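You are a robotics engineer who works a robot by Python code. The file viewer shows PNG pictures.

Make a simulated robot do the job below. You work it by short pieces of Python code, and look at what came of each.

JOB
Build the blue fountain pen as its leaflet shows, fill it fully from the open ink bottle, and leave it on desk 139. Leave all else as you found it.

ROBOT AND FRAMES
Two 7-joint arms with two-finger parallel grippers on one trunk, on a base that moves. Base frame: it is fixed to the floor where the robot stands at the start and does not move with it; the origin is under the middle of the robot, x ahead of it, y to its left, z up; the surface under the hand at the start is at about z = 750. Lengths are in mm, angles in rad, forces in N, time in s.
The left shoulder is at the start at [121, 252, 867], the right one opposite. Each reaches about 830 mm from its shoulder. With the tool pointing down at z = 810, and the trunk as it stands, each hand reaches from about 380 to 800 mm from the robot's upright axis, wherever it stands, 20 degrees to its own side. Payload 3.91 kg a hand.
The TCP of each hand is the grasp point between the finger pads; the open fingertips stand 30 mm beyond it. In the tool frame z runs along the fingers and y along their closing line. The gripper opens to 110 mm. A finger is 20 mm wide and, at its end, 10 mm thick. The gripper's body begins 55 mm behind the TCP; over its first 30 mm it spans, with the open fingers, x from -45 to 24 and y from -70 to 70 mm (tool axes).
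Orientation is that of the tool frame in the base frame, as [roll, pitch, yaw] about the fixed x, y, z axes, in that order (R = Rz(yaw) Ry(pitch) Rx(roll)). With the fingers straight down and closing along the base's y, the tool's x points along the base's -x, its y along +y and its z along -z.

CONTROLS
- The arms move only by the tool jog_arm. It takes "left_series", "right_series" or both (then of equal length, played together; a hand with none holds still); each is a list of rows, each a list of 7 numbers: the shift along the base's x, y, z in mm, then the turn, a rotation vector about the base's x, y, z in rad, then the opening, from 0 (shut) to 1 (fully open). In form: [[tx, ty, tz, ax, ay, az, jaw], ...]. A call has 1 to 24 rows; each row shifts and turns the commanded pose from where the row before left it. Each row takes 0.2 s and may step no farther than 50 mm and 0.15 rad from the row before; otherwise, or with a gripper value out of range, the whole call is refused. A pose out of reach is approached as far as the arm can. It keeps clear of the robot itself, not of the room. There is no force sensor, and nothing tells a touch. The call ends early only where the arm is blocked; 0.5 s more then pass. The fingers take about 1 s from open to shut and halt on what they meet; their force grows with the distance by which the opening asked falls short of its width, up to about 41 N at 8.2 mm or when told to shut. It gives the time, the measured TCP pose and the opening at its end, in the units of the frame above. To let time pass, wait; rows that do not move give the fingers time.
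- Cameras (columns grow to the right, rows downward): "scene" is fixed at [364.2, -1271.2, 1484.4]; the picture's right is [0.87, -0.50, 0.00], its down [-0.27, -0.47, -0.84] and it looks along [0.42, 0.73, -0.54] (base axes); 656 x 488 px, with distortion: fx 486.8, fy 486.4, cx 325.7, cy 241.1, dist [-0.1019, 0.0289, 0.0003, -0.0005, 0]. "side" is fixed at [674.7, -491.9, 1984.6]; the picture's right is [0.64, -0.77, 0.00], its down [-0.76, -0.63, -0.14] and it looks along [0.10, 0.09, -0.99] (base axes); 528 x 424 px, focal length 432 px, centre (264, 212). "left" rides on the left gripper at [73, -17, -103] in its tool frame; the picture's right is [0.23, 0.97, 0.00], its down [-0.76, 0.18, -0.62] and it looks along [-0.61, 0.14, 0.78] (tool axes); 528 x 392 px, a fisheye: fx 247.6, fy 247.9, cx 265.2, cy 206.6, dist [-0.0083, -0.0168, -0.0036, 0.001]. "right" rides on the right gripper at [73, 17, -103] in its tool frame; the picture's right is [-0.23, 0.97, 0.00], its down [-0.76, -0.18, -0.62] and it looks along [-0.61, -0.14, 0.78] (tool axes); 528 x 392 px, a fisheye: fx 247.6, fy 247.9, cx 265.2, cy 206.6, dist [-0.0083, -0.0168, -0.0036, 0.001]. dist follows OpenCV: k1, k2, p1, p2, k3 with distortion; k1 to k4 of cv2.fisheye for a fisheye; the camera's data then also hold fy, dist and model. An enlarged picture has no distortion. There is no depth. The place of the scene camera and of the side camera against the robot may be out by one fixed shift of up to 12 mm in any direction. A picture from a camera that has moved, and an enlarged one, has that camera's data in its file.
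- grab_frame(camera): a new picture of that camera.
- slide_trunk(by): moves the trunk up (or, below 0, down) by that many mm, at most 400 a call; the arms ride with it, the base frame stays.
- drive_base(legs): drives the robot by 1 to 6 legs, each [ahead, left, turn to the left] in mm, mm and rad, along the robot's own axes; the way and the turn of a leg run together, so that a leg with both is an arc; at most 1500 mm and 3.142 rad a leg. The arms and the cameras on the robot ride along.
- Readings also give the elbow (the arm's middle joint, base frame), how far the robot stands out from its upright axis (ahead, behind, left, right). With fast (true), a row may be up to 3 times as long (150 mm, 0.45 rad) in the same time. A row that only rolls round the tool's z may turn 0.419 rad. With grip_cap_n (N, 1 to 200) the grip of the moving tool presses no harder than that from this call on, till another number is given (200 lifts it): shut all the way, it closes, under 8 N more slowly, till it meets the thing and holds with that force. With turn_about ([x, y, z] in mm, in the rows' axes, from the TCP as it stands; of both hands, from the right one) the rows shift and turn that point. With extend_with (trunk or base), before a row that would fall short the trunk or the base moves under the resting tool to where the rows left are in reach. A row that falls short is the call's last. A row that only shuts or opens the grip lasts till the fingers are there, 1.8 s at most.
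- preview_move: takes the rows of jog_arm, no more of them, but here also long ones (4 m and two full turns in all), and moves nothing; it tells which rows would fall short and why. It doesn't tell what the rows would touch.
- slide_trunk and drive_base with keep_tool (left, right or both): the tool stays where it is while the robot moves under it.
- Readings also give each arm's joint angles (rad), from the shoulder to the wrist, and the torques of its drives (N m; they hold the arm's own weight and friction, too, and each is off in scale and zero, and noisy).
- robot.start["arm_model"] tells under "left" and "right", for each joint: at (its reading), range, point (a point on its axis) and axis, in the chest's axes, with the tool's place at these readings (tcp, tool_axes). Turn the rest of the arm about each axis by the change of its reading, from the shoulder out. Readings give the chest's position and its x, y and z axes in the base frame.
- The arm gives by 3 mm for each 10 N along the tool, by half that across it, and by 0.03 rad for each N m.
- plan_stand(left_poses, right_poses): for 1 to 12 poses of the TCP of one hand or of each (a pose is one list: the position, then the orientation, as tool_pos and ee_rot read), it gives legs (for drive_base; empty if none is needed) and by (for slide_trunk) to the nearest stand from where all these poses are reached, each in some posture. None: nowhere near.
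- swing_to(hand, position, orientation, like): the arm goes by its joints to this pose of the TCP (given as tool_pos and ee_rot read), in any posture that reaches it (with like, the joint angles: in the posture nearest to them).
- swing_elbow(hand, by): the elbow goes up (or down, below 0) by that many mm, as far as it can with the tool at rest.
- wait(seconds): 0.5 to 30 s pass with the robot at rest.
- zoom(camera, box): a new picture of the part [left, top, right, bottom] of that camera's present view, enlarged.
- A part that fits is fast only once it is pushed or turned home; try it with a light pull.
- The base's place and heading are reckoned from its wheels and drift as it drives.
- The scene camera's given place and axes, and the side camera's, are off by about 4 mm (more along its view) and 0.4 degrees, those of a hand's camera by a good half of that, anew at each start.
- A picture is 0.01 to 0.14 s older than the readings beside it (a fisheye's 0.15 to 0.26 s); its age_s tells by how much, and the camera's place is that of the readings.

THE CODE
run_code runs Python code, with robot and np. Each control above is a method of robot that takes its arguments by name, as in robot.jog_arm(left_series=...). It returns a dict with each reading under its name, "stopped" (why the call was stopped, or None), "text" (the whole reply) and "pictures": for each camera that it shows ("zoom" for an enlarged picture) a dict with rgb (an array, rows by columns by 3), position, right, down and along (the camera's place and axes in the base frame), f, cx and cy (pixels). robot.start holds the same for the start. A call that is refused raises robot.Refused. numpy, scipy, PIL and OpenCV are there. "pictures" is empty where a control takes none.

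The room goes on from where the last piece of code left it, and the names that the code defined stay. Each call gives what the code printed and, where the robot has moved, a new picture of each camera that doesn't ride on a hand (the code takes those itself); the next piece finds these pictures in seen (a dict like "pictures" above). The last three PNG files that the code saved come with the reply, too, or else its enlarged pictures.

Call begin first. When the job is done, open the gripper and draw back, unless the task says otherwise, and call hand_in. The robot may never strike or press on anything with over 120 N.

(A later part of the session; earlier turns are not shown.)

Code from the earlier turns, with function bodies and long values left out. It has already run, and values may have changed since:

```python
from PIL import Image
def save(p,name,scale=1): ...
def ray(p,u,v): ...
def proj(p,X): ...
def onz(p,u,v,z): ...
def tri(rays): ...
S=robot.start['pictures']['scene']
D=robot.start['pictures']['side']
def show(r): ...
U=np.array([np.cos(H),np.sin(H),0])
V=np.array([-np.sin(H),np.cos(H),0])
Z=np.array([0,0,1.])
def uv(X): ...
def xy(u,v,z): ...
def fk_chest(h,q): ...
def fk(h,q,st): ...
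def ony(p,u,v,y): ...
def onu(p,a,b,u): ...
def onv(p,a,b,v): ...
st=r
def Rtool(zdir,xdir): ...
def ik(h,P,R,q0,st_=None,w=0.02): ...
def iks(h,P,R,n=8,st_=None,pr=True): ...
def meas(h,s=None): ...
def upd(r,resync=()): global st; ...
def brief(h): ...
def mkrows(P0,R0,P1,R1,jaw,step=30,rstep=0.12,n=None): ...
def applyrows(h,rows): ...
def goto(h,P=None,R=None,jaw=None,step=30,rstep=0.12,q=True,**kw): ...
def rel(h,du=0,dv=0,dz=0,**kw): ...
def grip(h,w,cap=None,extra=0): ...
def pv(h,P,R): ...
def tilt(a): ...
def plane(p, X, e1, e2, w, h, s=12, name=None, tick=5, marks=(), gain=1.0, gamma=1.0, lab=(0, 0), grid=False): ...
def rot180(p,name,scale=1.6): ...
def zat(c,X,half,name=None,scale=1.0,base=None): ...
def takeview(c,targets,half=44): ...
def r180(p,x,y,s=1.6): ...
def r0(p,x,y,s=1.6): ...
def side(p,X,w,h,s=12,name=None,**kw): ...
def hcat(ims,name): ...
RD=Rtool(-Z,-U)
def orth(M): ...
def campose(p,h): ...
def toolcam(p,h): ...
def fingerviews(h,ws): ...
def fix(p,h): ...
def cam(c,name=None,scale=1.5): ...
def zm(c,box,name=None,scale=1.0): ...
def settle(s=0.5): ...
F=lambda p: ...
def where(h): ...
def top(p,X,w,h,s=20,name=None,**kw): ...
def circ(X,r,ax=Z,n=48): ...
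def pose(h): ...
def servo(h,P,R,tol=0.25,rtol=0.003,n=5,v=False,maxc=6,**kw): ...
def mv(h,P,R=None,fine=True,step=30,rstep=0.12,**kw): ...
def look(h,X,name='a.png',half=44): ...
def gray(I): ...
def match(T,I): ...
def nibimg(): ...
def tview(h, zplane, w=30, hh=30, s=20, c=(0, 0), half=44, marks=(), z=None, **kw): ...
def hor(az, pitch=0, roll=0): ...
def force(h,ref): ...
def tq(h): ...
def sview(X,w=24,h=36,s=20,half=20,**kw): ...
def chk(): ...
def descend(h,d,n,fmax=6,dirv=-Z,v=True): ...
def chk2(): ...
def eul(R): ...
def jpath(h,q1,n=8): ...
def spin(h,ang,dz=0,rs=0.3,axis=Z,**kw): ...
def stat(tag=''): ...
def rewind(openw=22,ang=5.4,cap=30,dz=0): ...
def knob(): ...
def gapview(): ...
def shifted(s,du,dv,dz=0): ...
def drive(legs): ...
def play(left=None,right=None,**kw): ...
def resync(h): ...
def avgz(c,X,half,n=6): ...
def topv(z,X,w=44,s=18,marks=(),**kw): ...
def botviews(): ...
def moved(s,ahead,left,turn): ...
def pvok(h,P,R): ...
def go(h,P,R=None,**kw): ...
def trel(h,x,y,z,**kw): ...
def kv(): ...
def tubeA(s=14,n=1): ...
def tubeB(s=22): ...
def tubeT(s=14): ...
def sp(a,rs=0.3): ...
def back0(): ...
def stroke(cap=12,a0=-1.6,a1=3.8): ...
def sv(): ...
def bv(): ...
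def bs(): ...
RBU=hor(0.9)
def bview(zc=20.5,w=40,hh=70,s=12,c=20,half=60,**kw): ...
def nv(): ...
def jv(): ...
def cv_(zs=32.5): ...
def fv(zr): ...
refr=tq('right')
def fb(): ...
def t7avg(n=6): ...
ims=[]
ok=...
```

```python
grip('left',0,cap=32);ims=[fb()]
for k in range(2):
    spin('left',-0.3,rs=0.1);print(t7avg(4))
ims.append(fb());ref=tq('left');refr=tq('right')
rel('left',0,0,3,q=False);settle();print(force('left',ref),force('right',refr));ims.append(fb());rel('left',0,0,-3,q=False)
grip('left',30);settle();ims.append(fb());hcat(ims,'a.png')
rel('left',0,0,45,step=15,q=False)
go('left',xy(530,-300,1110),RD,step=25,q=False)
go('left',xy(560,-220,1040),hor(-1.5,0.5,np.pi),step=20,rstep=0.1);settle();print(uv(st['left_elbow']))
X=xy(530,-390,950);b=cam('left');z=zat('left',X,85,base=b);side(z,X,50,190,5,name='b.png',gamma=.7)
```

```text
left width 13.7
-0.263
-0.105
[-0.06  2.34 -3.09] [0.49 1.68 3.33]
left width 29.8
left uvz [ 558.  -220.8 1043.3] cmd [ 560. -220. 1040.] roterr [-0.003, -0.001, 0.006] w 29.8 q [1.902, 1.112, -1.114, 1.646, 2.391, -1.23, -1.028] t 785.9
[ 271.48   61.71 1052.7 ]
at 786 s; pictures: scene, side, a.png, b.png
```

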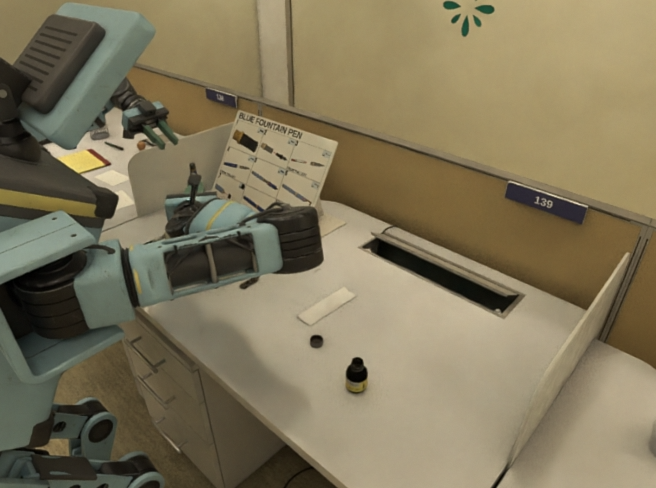

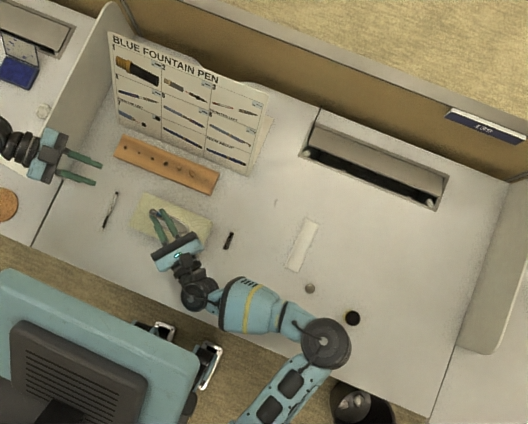

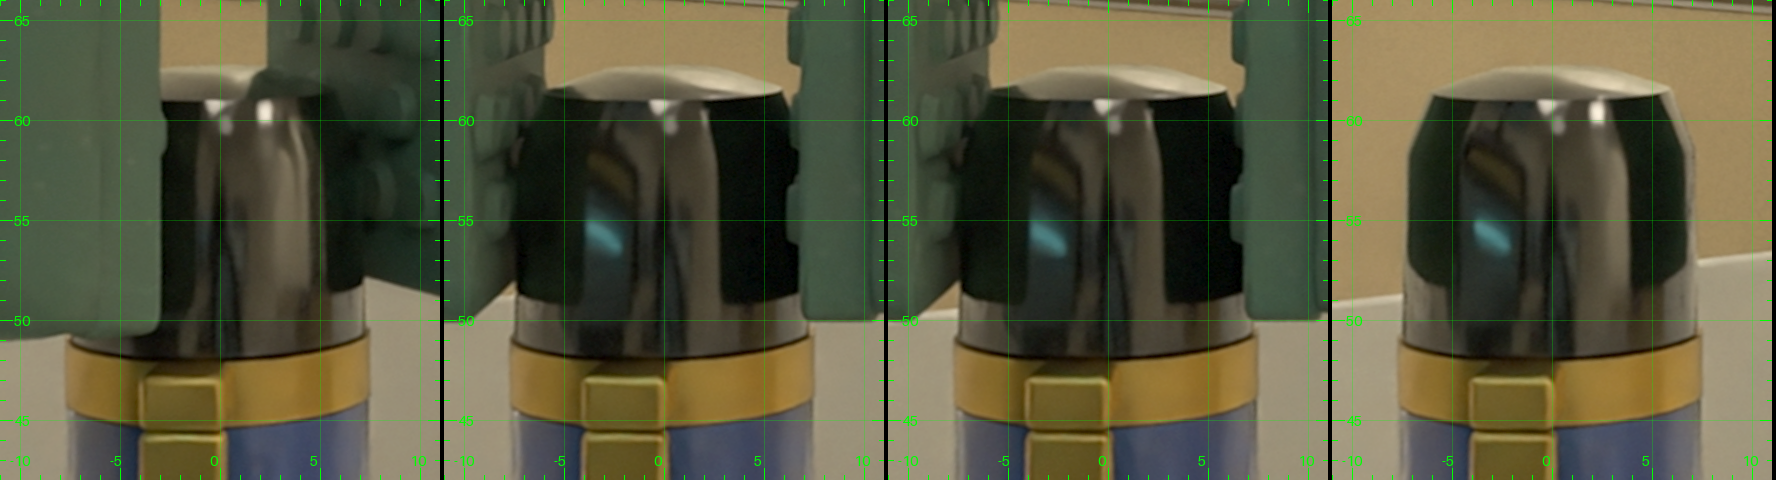

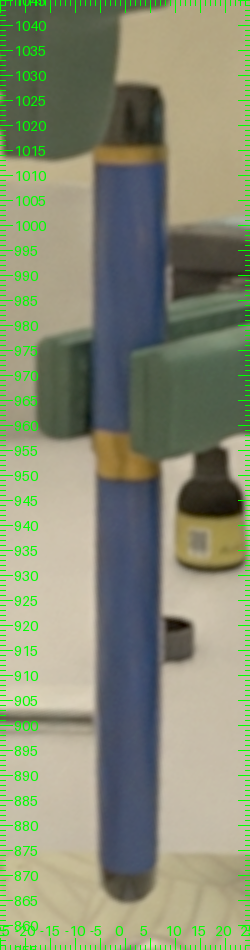

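```python
go('left',xy(520,-200,1080),RD,step=20,rstep=0.1,q=False)
go('right',xy(560,-540,985),RBU,step=15)
go('right',xy(575,-620,960),hor(0.6,0.7),step=15,rstep=0.08);print(uv(st['right_elbow']))
RP=Rtool(-Z,np.cos(0.15)*U+np.sin(0.15)*V)
go('right',xy(580,-648,900),RP,step=15,rstep=0.08);print(uv(st['right_elbow']));settle()
rot180(cam('right'),'a.png',1.3)
zat('side',xy(560,-650,750),90,'b.png',1.5)
```

```text
right uvz [ 558.8 -540.9  987.2] cmd [ 560. -540.  985.] roterr [0.002, -0.007, -0.001] w 14.1 q [2.155, 0.885, -1.899, 2.176, -0.698, -0.483, -0.983] t 792.9
right uvz [ 574.  -619.3  960.1] cmd [ 575. -620.  960.] roterr [-0.001, 0.005, 0.005] w 14.1 q [2.88, 0.703, -2.454, 2.166, 0.819, -0.436, -1.752] t 795.5
[ 312.13 -928.88 1236.4 ]
right uvz [ 579.2 -647.3  901.3] cmd [ 580. -648.  900.] roterr [-0.003, 0.003, 0.001] w 14.1 q [2.494, 0.538, -2.047, 1.621, 1.887, -1.292, -2.328] t 798.7
[ 385.44 -873.78 1168.6 ]
at 799 s; pictures: scene, side, a.png, b.png
```

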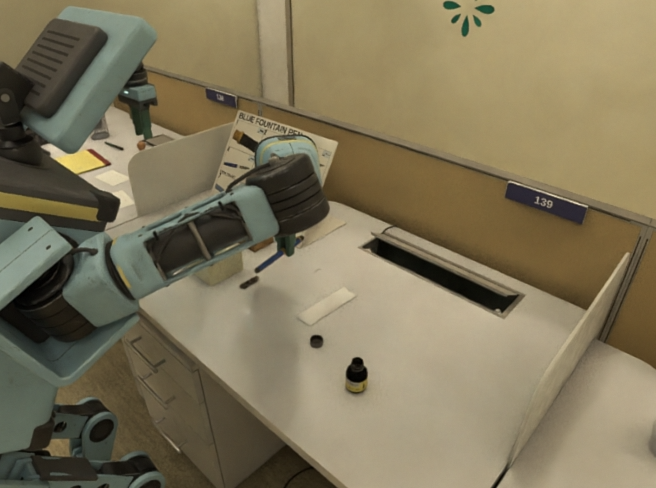

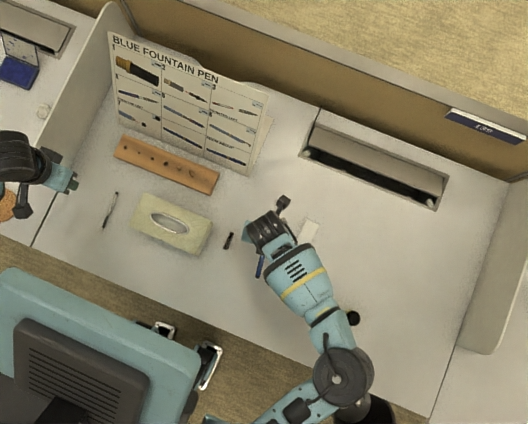

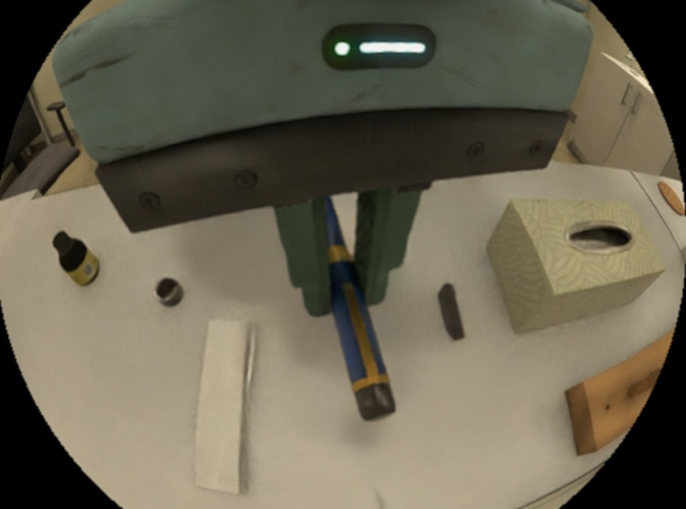

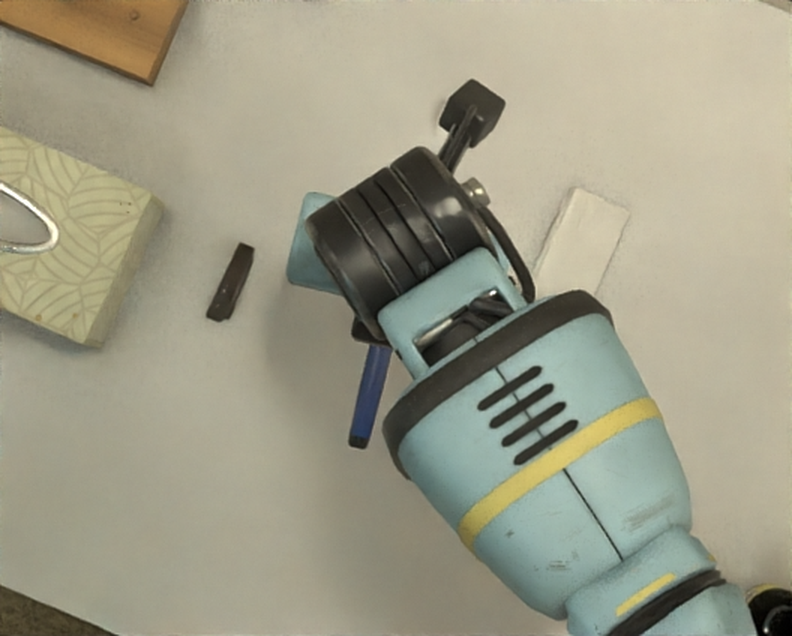

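```python
go('right',xy(580,-648,800),RP,step=15,q=False);go('right',xy(580,-648,786),RP,step=5);settle();ref=tq('right')
descend('right',1.2,9,2.5)
print(uv(st['right_elbow']))
zat('scene',xy(560,-650,760),45,'a.png',1.3)
```

```text
right uvz [ 579.5 -648.4  785.3] cmd [ 580. -648.  786.] roterr [-0.003, 0.003, 0.001] w 14.1 q [2.285, 0.496, -2.124, 1.573, 1.733, -1.105, -2.295] t 802.0
cmd [ 580.  -648.   784.8] cam [ 582.  -648.   783.3] read [ 578.9 -647.4  783.7] F [-0.5 -1.4  1.1] w 14.1
cmd [ 580.  -648.   783.6] cam [ 580.6 -647.   783.6] read [ 580.6 -647.6  783.1] F [0.  0.2 0.2] w 14.1
cmd [ 580.  -648.   782.4] cam [ 580.9 -646.6  781.3] read [ 579.8 -647.5  782.8] F [-0.4 -1.4  1.1] w 14.1
cmd [ 580.  -648.   781.2] cam [ 581.3 -646.3  780.7] read [ 580.2 -646.7  780.9] F [ 0.1 -0.5  0.4] w 14.1
cmd [ 580. -648.  780.] cam [ 581.5 -646.6  779.1] read [ 580.4 -646.7  779.5] F [-0.3 -1.1  1. ] w 14.1
cmd [ 580.  -648.   778.8] cam [ 581.4 -646.6  779. ] read [ 580.3 -646.7  779.4] F [ 0.5 -0.4  2.8] w 14.1
[ 405.29 -866.38 1105.4 ]
at 808 s; pictures: scene, side, a.png
```

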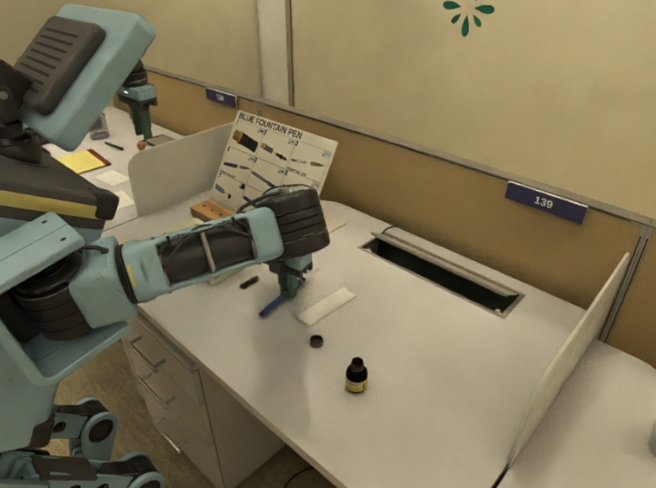

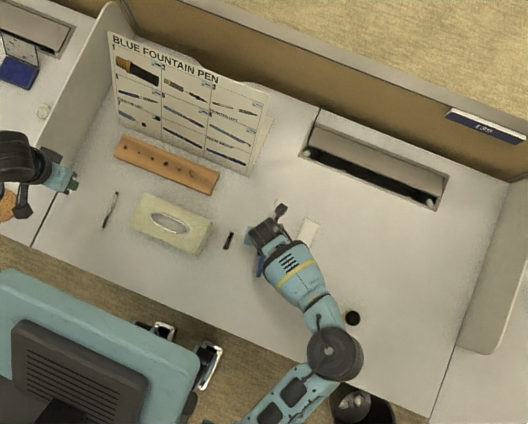

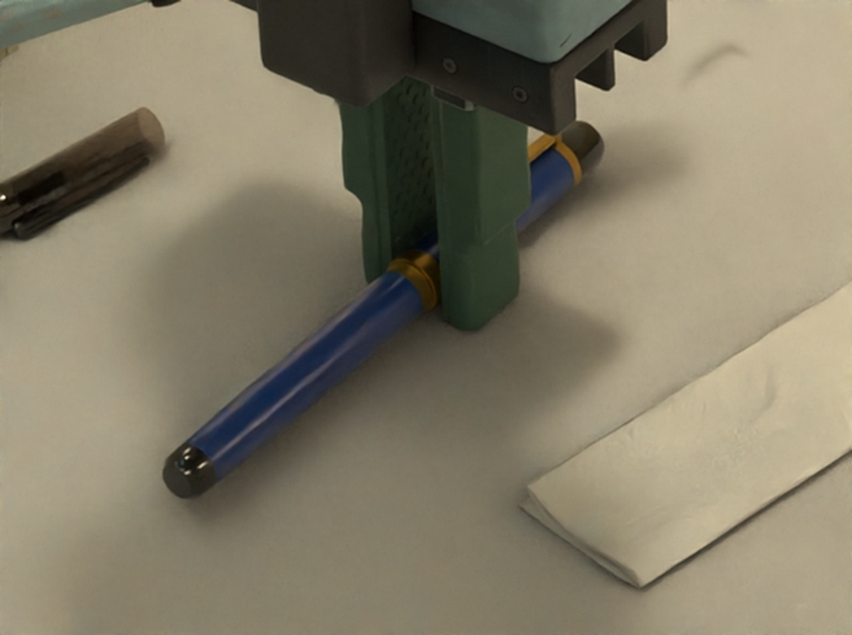

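```python
rel('right',0,0,1.6,q=False)
grip('right',18,cap=200);settle(1.0)
for w in (24,32,42,54,66): grip('right',w);settle(0.5)
settle(2);zat('scene',xy(560,-650,760),45,'a.png',1.3)
rel('right',0,0,40,step=8,q=False);rel('right',0,0,60,step=20);settle(2)
rot180(cam('right'),'b.png',1.3)
zat('scene',xy(560,-650,760),45,'c.png',1.3)
```

```text
right width 18.0
right width 23.7
right width 31.9
right width 41.8
right width 54.1
right width 65.9
right uvz [ 579.2 -647.5  881.4] cmd [ 580.  -648.   880.4] roterr [-0.003, 0.002, 0.001] w 65.9 q [2.423, 0.539, -2.039, 1.618, 1.833, -1.264, -2.316] t 820.1
at 822 s; pictures: scene, side, a.png, b.png, c.png
```

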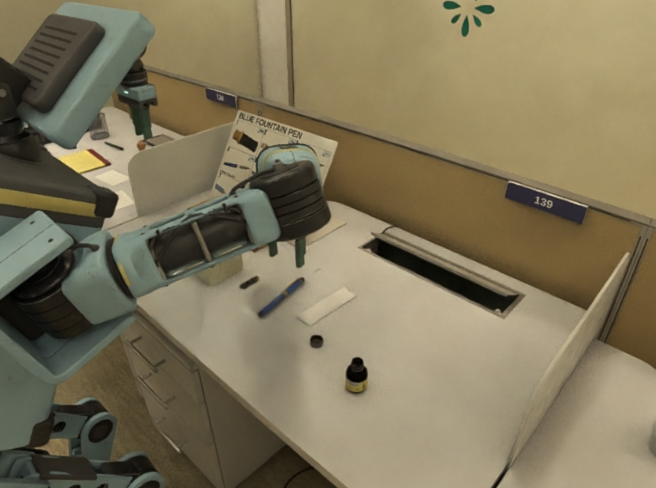

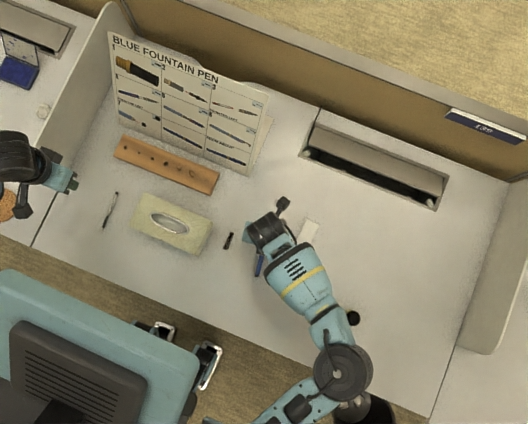

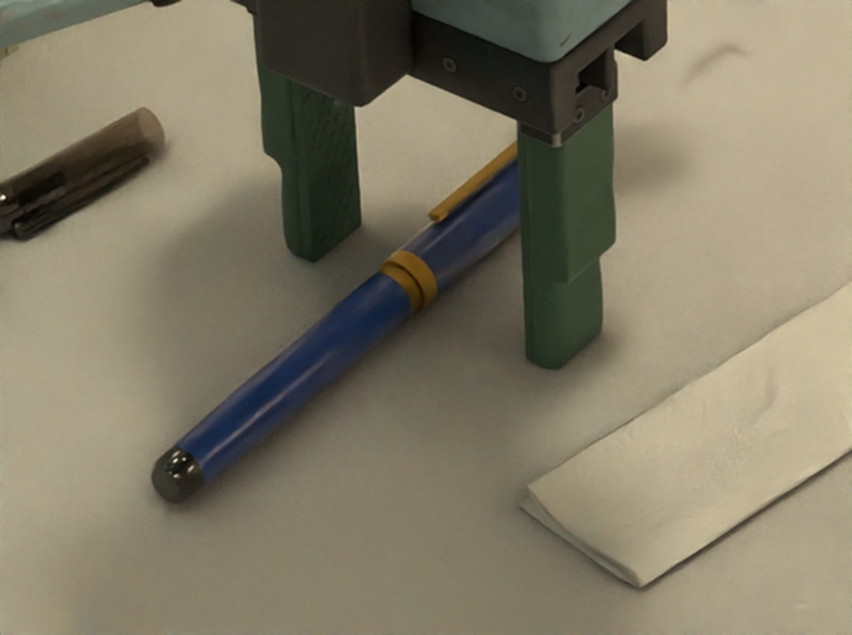

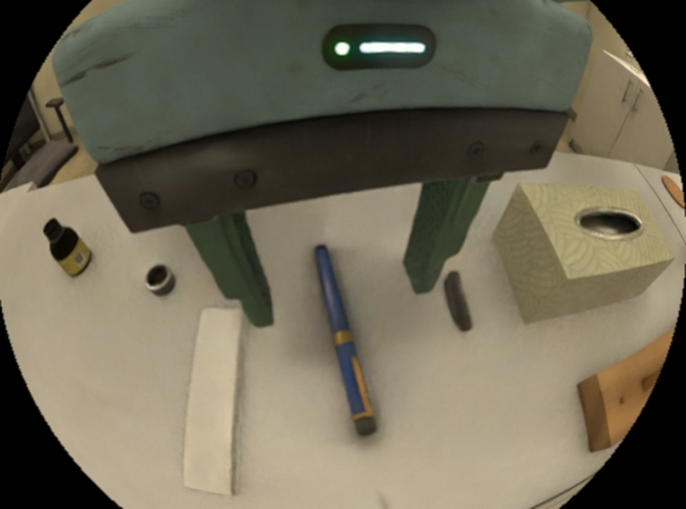

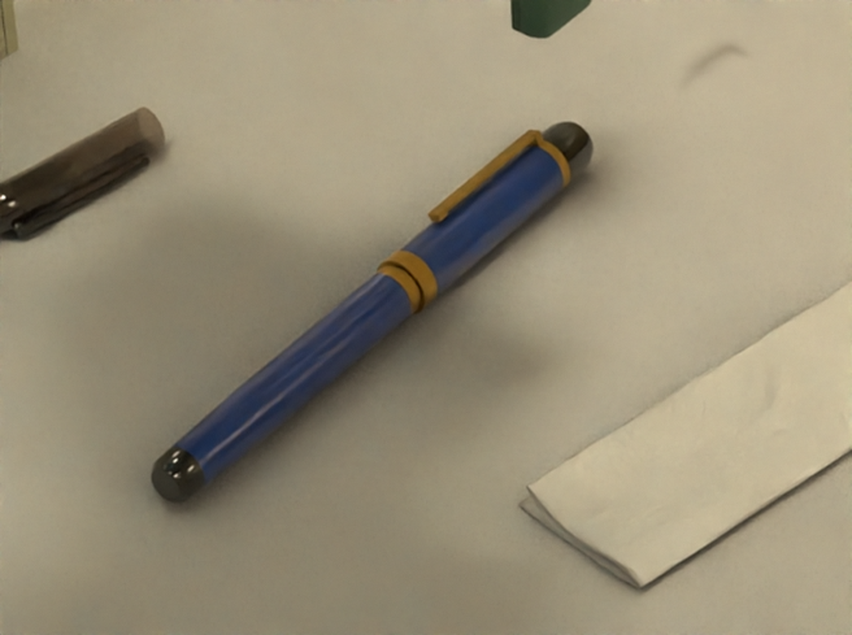

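```python
go('right',xy(560,-660,1050),RP,step=25,q=False)
go('right',xy(470,-720,1120),RP,step=25,jaw=1.0)
go('left',xy(470,-200,1130),RD,step=25,jaw=1.0)
settle(5)
d=cam('side');s=cam('scene')
def pair(a,b,box,name,sc=3):
    l,t,r_,bt=box;ims=[Image.fromarray(x['rgb'][t:bt,l:r_]).resize(((r_-l)*sc,(bt-t)*sc),Image.LANCZOS) for x in (a,b)];hcat(ims,name)
pair(D,d,(90,110,390,340),'a.png',3)
pair(S,s,(170,100,400,410),'b.png',3)
zat('scene',xy(520,-780,760),75,'c.png',1.4)
```

```text
right uvz [ 469.4 -721.  1118.9] cmd [ 470. -720. 1120.] roterr [-0.001, -0.002, -0.001] w 110.0 q [2.786, 0.85, -1.681, 1.831, 2.098, -1.829, -2.265] t 825.6
left uvz [ 465.9 -200.7 1131.8] cmd [ 470. -200. 1130.] roterr [-0.001, -0.003, 0.005] w 109.8 q [2.621, 0.906, -1.429, 1.806, 2.028, -1.993, 1.028] t 826.6
at 832 s; pictures: scene, side, a.png, b.png, c.png
```

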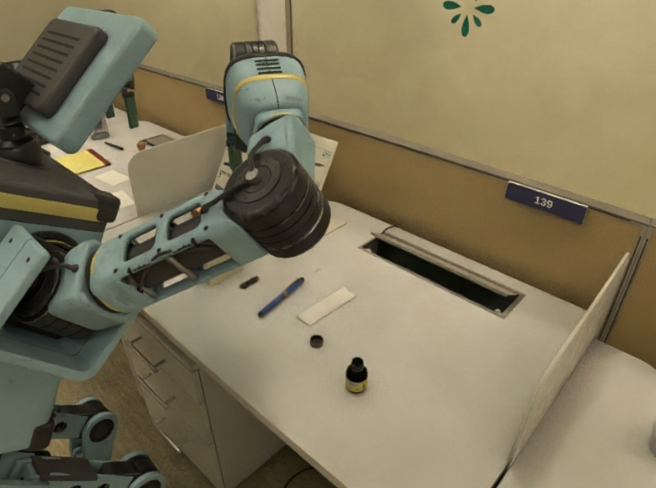

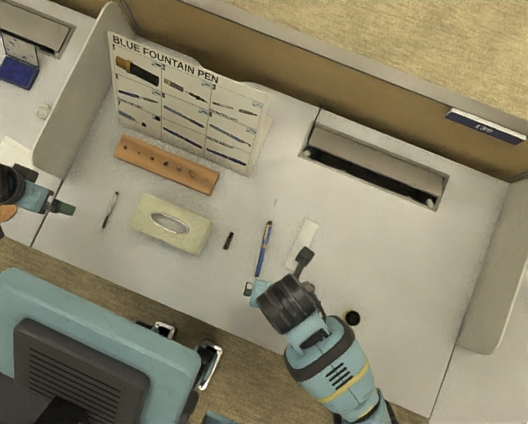

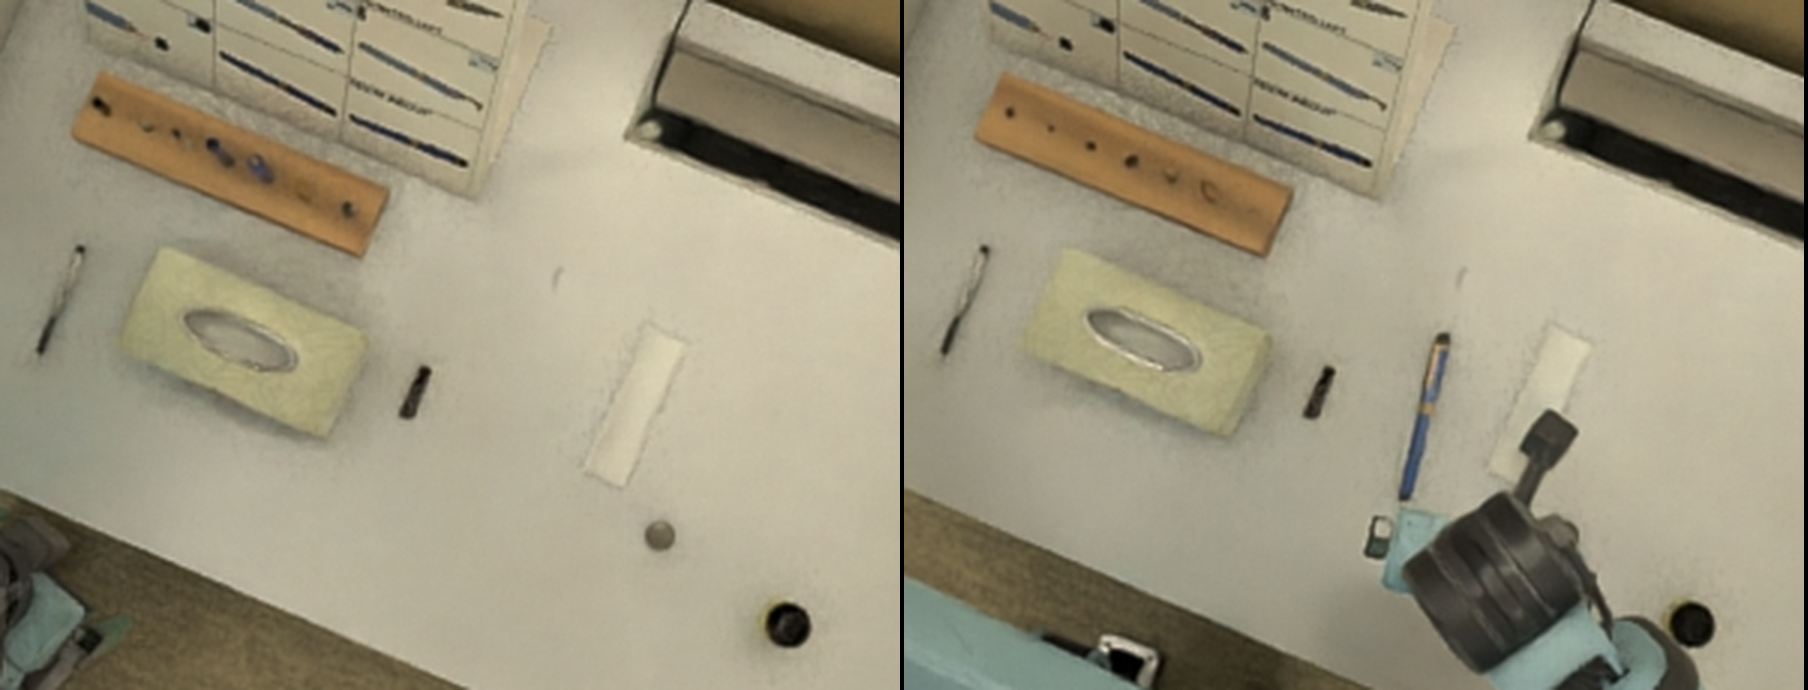

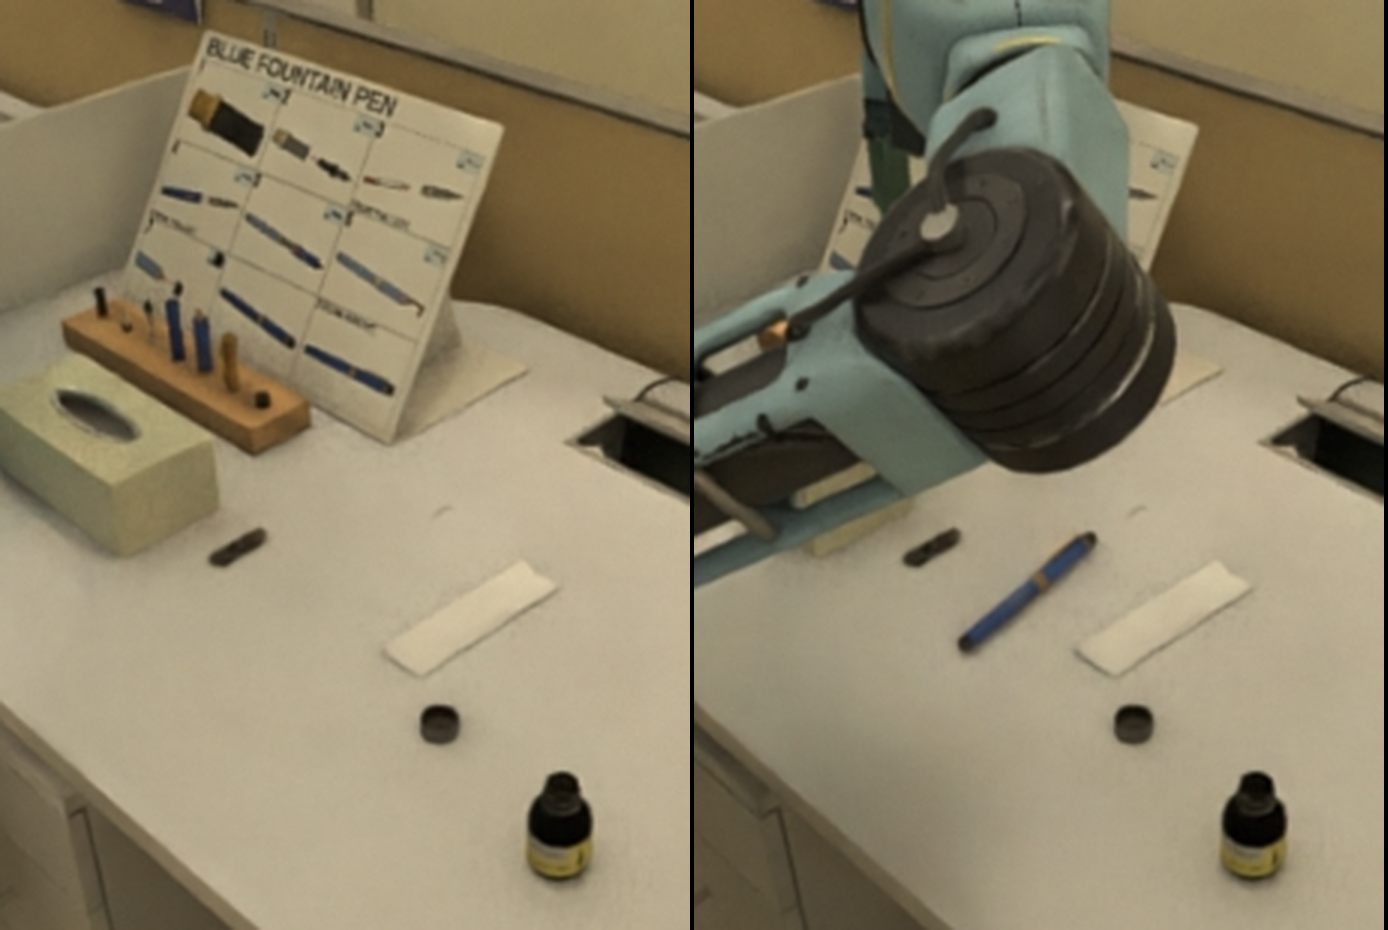

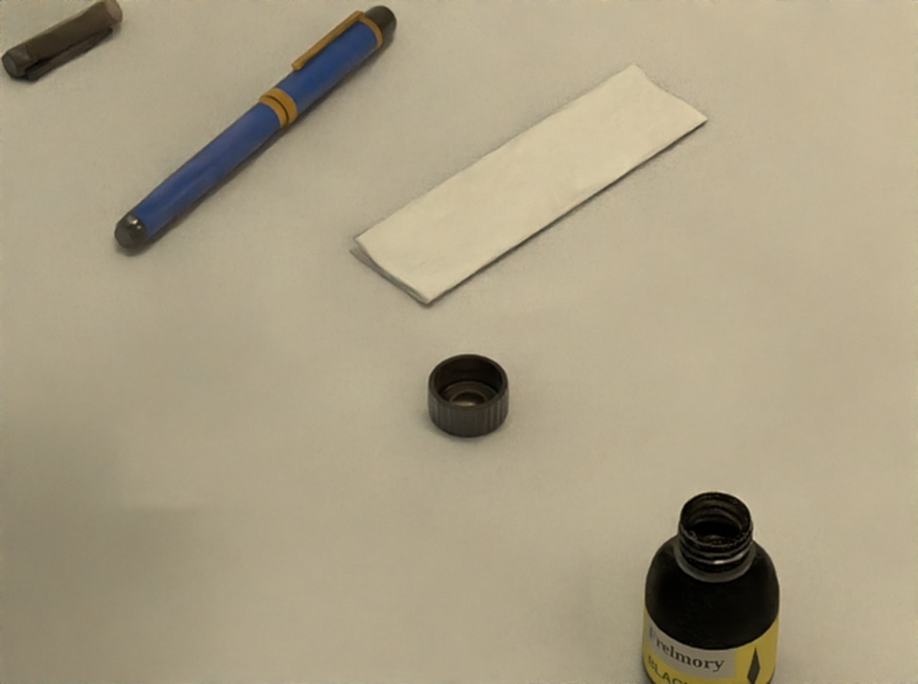

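Request:
hand_in()

```text
Handed in.
```

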